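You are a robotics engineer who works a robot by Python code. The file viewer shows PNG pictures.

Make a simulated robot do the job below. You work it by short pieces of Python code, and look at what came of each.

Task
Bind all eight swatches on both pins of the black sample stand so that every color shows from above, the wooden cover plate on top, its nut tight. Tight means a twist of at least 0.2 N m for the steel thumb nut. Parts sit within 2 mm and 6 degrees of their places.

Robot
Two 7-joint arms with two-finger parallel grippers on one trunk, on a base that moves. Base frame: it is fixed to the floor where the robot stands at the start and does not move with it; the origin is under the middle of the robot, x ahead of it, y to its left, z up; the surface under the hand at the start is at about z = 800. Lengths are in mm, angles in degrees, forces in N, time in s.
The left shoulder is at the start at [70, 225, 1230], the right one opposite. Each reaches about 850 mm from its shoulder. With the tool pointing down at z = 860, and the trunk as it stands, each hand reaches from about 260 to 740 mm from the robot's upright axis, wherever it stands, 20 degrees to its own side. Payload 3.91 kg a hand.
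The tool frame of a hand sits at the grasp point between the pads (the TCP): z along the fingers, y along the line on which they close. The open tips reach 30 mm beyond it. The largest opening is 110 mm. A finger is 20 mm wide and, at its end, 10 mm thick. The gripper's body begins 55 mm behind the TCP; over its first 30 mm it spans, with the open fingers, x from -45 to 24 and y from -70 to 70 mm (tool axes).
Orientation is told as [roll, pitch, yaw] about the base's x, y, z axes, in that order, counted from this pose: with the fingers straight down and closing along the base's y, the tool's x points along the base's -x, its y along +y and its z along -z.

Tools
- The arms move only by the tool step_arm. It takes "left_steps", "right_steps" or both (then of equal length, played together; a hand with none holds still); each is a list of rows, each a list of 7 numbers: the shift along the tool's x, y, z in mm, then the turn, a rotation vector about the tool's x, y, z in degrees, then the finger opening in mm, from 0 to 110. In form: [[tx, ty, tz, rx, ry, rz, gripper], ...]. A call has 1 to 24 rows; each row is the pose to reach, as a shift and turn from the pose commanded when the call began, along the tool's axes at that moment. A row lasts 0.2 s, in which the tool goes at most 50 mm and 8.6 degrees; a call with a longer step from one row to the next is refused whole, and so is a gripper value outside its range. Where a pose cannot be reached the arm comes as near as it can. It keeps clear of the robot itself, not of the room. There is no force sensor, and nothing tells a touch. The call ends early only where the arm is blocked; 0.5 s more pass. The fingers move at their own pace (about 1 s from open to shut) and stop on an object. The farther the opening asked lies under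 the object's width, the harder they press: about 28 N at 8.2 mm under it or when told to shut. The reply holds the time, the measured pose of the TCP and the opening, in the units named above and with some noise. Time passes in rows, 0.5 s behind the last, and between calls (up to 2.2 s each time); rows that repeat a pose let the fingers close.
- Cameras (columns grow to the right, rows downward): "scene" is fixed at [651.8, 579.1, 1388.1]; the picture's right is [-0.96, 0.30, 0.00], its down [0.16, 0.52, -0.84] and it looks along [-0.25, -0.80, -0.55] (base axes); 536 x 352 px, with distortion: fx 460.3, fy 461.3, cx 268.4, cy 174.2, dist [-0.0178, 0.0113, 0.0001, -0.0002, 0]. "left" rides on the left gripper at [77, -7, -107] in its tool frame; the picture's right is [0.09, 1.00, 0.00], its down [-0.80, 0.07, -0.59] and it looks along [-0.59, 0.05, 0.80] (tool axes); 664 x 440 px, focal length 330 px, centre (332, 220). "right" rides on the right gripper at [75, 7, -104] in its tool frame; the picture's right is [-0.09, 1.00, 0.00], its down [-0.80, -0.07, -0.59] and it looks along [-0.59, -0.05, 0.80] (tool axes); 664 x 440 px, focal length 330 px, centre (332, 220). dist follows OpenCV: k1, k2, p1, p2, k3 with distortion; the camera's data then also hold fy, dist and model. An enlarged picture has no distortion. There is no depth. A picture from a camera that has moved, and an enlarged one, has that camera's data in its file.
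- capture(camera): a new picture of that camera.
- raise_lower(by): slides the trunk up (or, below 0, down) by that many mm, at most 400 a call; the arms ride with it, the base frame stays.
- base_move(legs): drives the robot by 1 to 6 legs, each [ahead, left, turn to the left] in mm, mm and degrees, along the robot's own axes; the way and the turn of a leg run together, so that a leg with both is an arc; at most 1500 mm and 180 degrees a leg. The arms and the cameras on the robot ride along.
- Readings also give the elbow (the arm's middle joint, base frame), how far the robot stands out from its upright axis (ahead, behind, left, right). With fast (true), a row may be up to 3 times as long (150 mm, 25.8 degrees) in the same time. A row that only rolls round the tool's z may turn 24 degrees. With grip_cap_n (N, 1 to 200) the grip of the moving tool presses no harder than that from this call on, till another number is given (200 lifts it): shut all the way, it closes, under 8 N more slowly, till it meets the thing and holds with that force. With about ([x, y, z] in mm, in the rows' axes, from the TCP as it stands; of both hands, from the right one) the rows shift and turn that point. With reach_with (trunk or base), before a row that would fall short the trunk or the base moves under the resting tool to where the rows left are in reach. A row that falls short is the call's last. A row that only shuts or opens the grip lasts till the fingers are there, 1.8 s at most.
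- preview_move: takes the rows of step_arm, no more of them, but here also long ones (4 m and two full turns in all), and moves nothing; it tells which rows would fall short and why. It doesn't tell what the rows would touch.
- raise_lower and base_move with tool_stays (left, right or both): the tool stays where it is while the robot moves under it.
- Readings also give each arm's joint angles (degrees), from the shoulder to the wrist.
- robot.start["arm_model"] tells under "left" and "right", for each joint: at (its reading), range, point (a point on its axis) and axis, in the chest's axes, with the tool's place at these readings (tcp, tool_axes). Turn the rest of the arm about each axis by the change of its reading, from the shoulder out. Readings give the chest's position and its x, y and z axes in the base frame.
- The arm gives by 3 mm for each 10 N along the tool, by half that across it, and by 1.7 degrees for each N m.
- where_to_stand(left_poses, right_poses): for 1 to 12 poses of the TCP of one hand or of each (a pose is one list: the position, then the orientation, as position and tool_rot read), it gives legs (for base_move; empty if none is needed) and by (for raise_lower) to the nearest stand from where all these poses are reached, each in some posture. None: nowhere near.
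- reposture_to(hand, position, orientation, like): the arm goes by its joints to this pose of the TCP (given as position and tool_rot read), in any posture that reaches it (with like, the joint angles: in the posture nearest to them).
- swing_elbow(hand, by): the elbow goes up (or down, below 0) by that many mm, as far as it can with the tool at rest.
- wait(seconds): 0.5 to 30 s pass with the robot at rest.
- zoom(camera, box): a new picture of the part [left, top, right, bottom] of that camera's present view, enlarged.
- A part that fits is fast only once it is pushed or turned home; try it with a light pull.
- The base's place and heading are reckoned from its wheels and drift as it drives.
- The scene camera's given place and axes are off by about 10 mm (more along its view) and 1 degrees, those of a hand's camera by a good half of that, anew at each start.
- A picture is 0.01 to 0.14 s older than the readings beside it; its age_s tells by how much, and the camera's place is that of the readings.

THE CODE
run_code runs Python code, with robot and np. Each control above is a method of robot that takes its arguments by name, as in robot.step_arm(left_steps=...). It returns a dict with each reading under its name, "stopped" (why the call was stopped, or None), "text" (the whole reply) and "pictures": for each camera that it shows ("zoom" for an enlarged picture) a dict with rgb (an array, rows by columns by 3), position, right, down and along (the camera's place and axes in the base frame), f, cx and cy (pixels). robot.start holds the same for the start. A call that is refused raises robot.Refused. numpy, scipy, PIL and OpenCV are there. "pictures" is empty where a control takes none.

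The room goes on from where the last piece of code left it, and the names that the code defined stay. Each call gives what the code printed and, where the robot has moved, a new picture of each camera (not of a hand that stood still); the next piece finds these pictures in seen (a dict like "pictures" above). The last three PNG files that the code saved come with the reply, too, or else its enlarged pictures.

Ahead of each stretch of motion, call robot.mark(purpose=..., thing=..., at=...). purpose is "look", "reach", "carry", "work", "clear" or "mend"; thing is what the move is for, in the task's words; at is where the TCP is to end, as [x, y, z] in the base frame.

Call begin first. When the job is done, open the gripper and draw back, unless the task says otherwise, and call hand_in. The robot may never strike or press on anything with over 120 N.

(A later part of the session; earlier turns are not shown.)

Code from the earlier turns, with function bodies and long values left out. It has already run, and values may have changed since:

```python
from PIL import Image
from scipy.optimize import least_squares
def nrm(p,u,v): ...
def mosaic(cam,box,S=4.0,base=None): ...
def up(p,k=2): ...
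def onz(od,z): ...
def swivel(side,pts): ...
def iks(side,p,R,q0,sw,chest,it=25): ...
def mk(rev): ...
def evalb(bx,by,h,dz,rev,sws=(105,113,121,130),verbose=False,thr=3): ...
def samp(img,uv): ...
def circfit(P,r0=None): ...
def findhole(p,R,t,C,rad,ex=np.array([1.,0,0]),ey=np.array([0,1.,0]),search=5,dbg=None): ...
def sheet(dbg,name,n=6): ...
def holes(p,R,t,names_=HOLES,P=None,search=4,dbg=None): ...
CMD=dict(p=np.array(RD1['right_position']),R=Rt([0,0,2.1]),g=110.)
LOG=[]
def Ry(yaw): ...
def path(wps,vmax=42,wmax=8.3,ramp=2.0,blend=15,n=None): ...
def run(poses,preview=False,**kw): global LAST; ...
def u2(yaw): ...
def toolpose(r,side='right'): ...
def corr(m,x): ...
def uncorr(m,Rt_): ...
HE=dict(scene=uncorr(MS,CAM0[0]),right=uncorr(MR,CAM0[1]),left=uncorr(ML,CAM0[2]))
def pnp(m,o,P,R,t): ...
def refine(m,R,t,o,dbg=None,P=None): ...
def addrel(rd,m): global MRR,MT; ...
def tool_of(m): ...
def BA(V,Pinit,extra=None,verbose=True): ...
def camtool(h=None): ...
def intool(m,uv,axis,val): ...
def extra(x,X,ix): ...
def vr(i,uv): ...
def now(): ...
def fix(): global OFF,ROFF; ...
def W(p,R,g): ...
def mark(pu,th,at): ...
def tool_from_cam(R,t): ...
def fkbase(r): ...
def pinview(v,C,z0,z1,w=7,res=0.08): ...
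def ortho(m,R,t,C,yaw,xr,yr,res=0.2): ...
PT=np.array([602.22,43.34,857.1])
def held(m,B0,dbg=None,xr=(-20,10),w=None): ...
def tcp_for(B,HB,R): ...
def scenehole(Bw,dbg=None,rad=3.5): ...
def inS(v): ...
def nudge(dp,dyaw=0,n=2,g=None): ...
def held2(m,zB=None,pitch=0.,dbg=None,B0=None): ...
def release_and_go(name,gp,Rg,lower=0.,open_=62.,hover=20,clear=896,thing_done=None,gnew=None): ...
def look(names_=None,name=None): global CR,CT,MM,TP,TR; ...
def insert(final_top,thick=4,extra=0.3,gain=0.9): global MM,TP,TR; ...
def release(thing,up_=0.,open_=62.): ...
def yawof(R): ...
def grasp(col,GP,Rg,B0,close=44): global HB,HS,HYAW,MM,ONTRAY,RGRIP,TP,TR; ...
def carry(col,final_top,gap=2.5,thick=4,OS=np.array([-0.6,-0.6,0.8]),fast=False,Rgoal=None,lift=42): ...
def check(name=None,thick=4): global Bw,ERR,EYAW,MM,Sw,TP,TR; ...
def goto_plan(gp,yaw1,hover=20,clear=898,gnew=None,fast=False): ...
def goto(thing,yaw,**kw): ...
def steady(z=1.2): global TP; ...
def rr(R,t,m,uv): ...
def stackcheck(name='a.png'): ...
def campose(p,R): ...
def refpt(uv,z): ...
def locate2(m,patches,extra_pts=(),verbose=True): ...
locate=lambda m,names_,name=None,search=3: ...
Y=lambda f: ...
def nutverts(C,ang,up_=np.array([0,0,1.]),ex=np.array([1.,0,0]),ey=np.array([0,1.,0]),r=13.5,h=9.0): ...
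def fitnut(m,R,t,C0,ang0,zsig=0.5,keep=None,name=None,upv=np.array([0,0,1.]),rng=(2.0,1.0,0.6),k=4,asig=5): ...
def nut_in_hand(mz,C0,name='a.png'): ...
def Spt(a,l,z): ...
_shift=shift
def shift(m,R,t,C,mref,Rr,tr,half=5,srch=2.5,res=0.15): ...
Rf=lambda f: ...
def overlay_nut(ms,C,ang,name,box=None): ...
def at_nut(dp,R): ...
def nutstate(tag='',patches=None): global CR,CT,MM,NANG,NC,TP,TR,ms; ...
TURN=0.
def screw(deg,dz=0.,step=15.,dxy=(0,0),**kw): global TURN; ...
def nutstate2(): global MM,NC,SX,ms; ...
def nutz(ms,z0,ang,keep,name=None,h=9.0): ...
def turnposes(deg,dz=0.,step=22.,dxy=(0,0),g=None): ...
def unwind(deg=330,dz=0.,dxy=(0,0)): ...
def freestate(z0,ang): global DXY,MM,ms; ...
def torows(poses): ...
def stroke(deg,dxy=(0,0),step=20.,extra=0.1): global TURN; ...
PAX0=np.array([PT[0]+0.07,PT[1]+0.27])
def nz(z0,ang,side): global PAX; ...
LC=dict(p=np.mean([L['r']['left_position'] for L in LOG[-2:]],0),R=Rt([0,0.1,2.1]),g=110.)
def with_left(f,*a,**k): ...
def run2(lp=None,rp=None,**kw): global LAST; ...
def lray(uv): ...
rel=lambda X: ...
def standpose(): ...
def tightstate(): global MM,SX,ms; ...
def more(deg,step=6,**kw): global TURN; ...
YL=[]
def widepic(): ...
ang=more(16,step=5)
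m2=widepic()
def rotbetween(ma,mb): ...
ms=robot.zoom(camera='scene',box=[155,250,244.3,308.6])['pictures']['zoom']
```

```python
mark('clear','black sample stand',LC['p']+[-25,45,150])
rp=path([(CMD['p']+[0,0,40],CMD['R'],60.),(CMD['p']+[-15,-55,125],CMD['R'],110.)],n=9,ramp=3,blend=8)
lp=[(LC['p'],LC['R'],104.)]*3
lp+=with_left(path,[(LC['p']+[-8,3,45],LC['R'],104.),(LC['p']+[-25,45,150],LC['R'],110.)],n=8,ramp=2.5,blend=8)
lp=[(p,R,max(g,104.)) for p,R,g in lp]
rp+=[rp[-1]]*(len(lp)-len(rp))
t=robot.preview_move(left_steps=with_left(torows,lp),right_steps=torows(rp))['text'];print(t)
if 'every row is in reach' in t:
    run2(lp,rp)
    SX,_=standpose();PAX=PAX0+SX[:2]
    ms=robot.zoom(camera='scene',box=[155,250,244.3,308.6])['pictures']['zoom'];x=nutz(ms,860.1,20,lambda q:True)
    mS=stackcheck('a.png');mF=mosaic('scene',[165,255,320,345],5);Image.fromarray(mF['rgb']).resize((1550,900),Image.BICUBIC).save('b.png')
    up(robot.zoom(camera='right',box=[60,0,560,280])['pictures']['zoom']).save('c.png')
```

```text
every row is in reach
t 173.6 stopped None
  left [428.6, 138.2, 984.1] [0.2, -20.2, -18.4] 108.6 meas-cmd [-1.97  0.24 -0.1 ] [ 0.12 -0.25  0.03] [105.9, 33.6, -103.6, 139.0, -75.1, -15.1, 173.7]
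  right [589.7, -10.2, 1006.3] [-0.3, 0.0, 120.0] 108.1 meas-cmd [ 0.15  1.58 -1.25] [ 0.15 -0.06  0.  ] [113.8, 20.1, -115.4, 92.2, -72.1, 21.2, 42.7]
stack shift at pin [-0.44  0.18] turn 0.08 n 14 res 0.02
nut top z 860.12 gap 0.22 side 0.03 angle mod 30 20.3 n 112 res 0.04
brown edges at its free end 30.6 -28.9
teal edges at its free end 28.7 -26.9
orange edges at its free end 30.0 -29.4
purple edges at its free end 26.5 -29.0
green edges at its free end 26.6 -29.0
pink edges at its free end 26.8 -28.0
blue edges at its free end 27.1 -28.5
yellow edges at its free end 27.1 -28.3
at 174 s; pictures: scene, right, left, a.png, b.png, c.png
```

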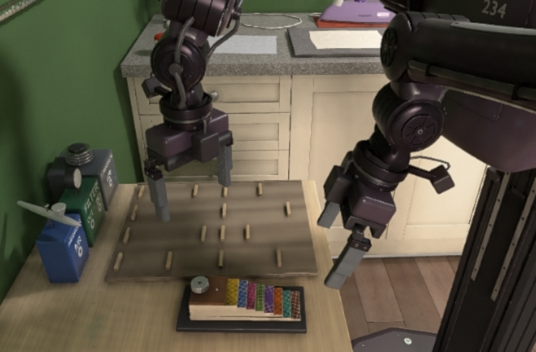

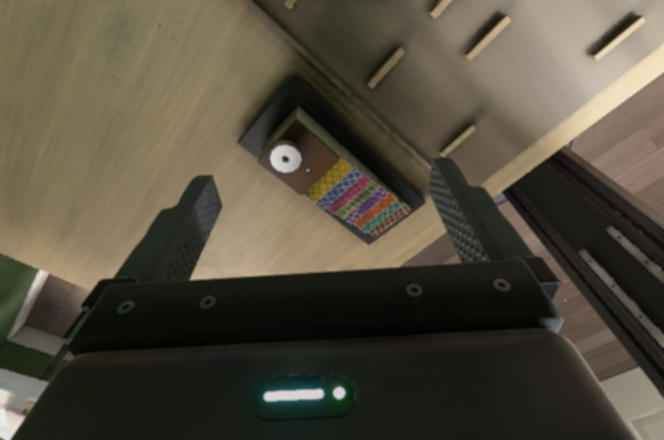

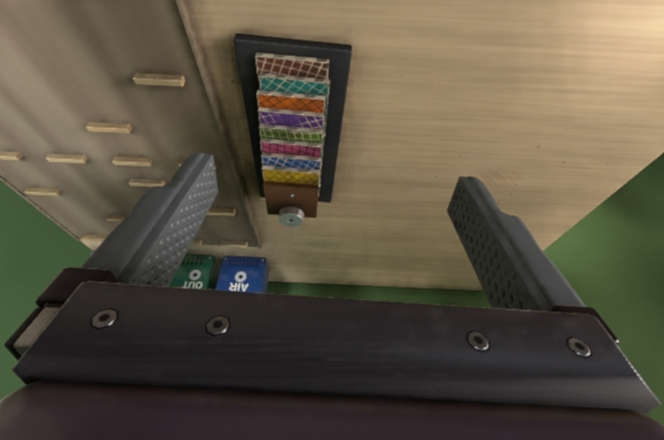

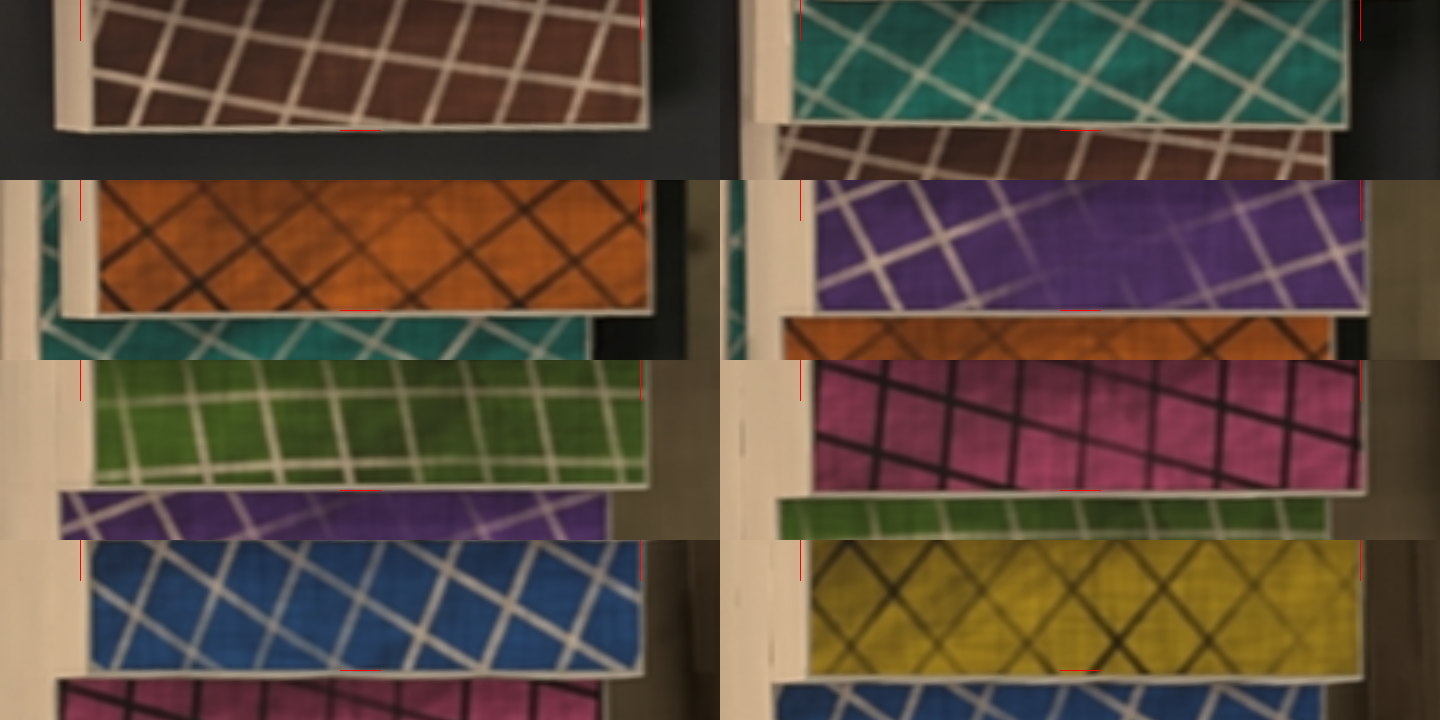

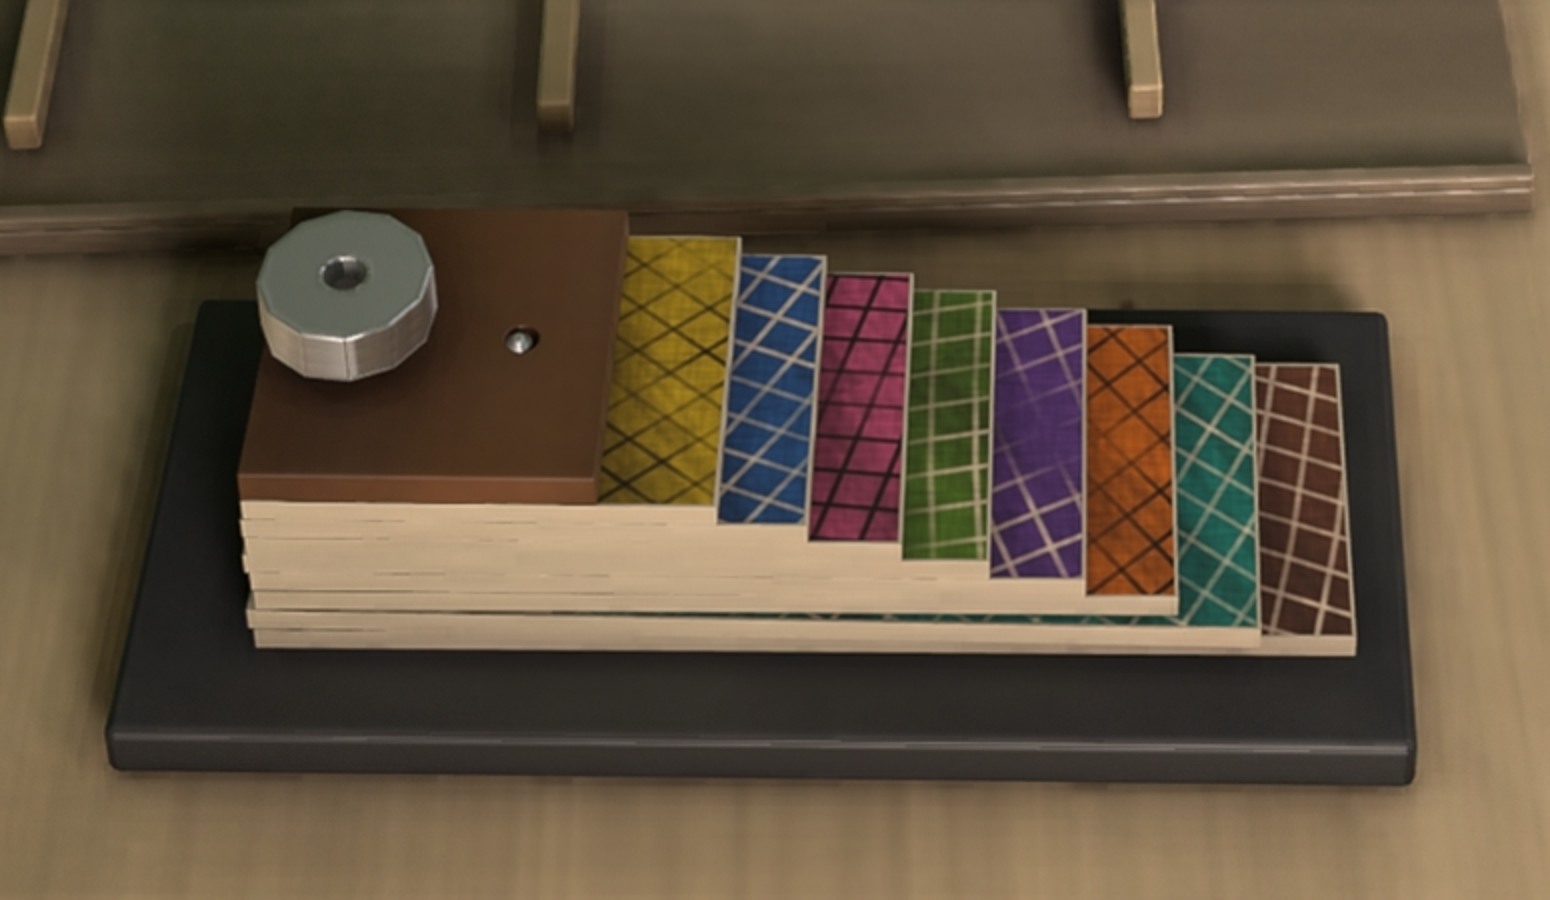

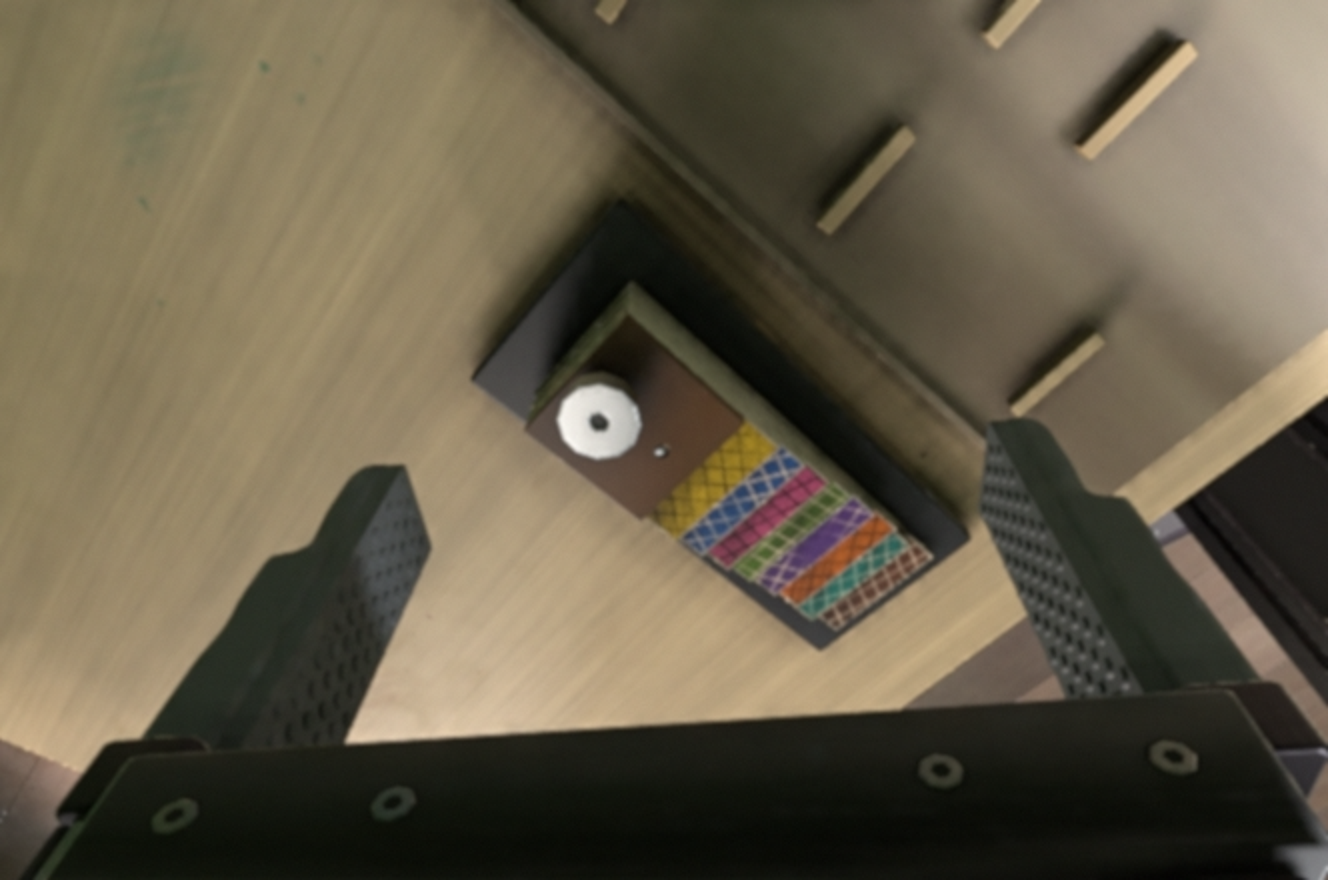

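```python
up(robot.zoom(camera='left',box=[237,165,347,238])['pictures']['zoom']).save('a.png')
up(robot.zoom(camera='scene',box=[0,130,340,352])['pictures']['zoom']).save('b.png')
```

```text
at 174 s; pictures: a.png, b.png
```

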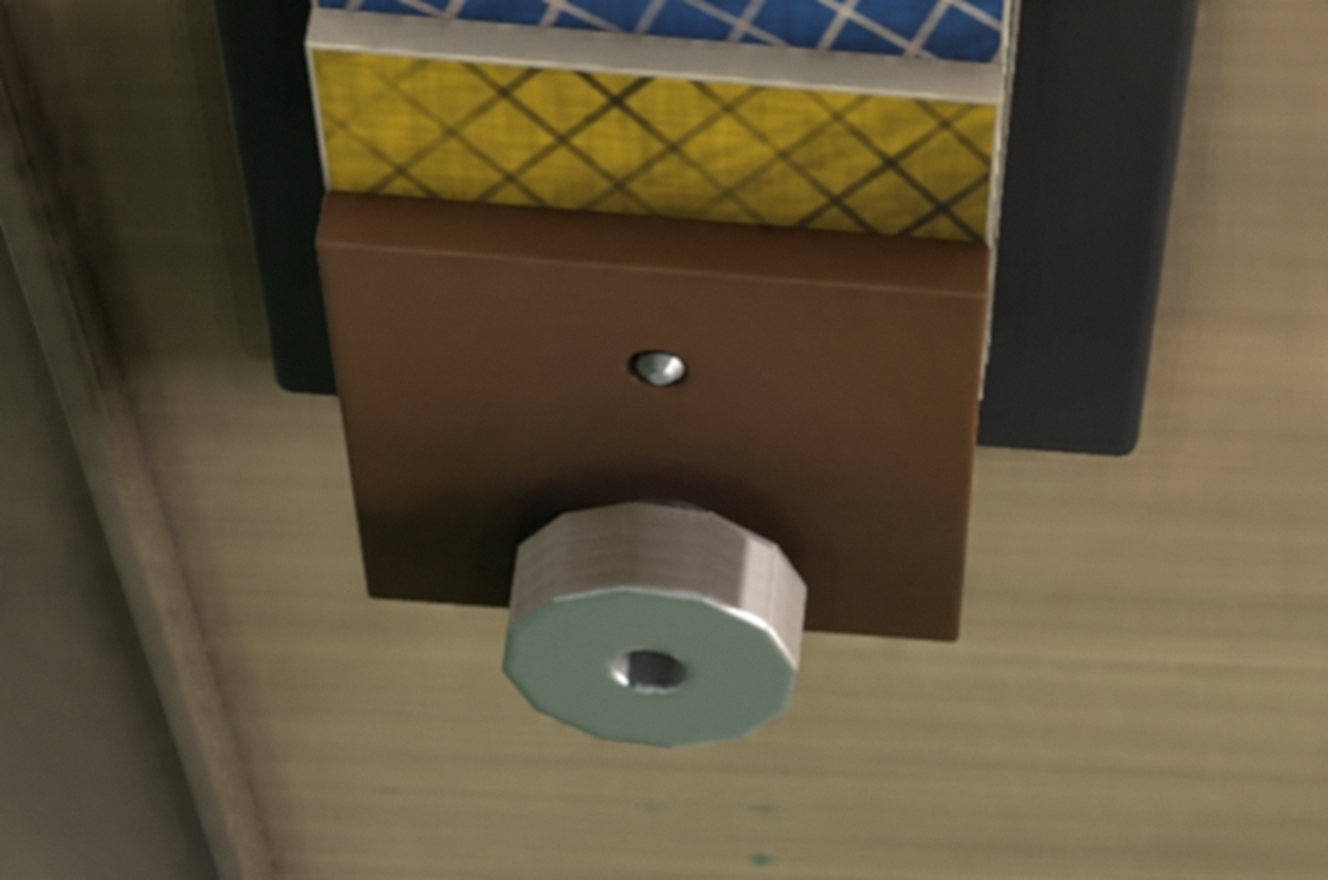

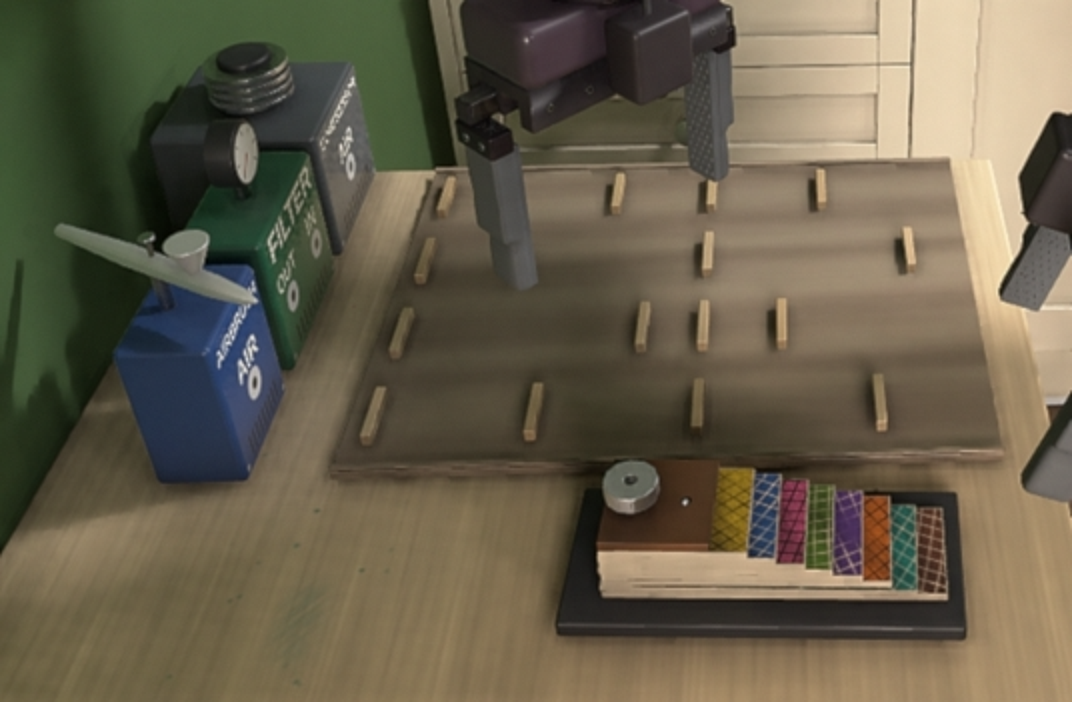

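Request:
hand_in()

```text
Handed in.
```

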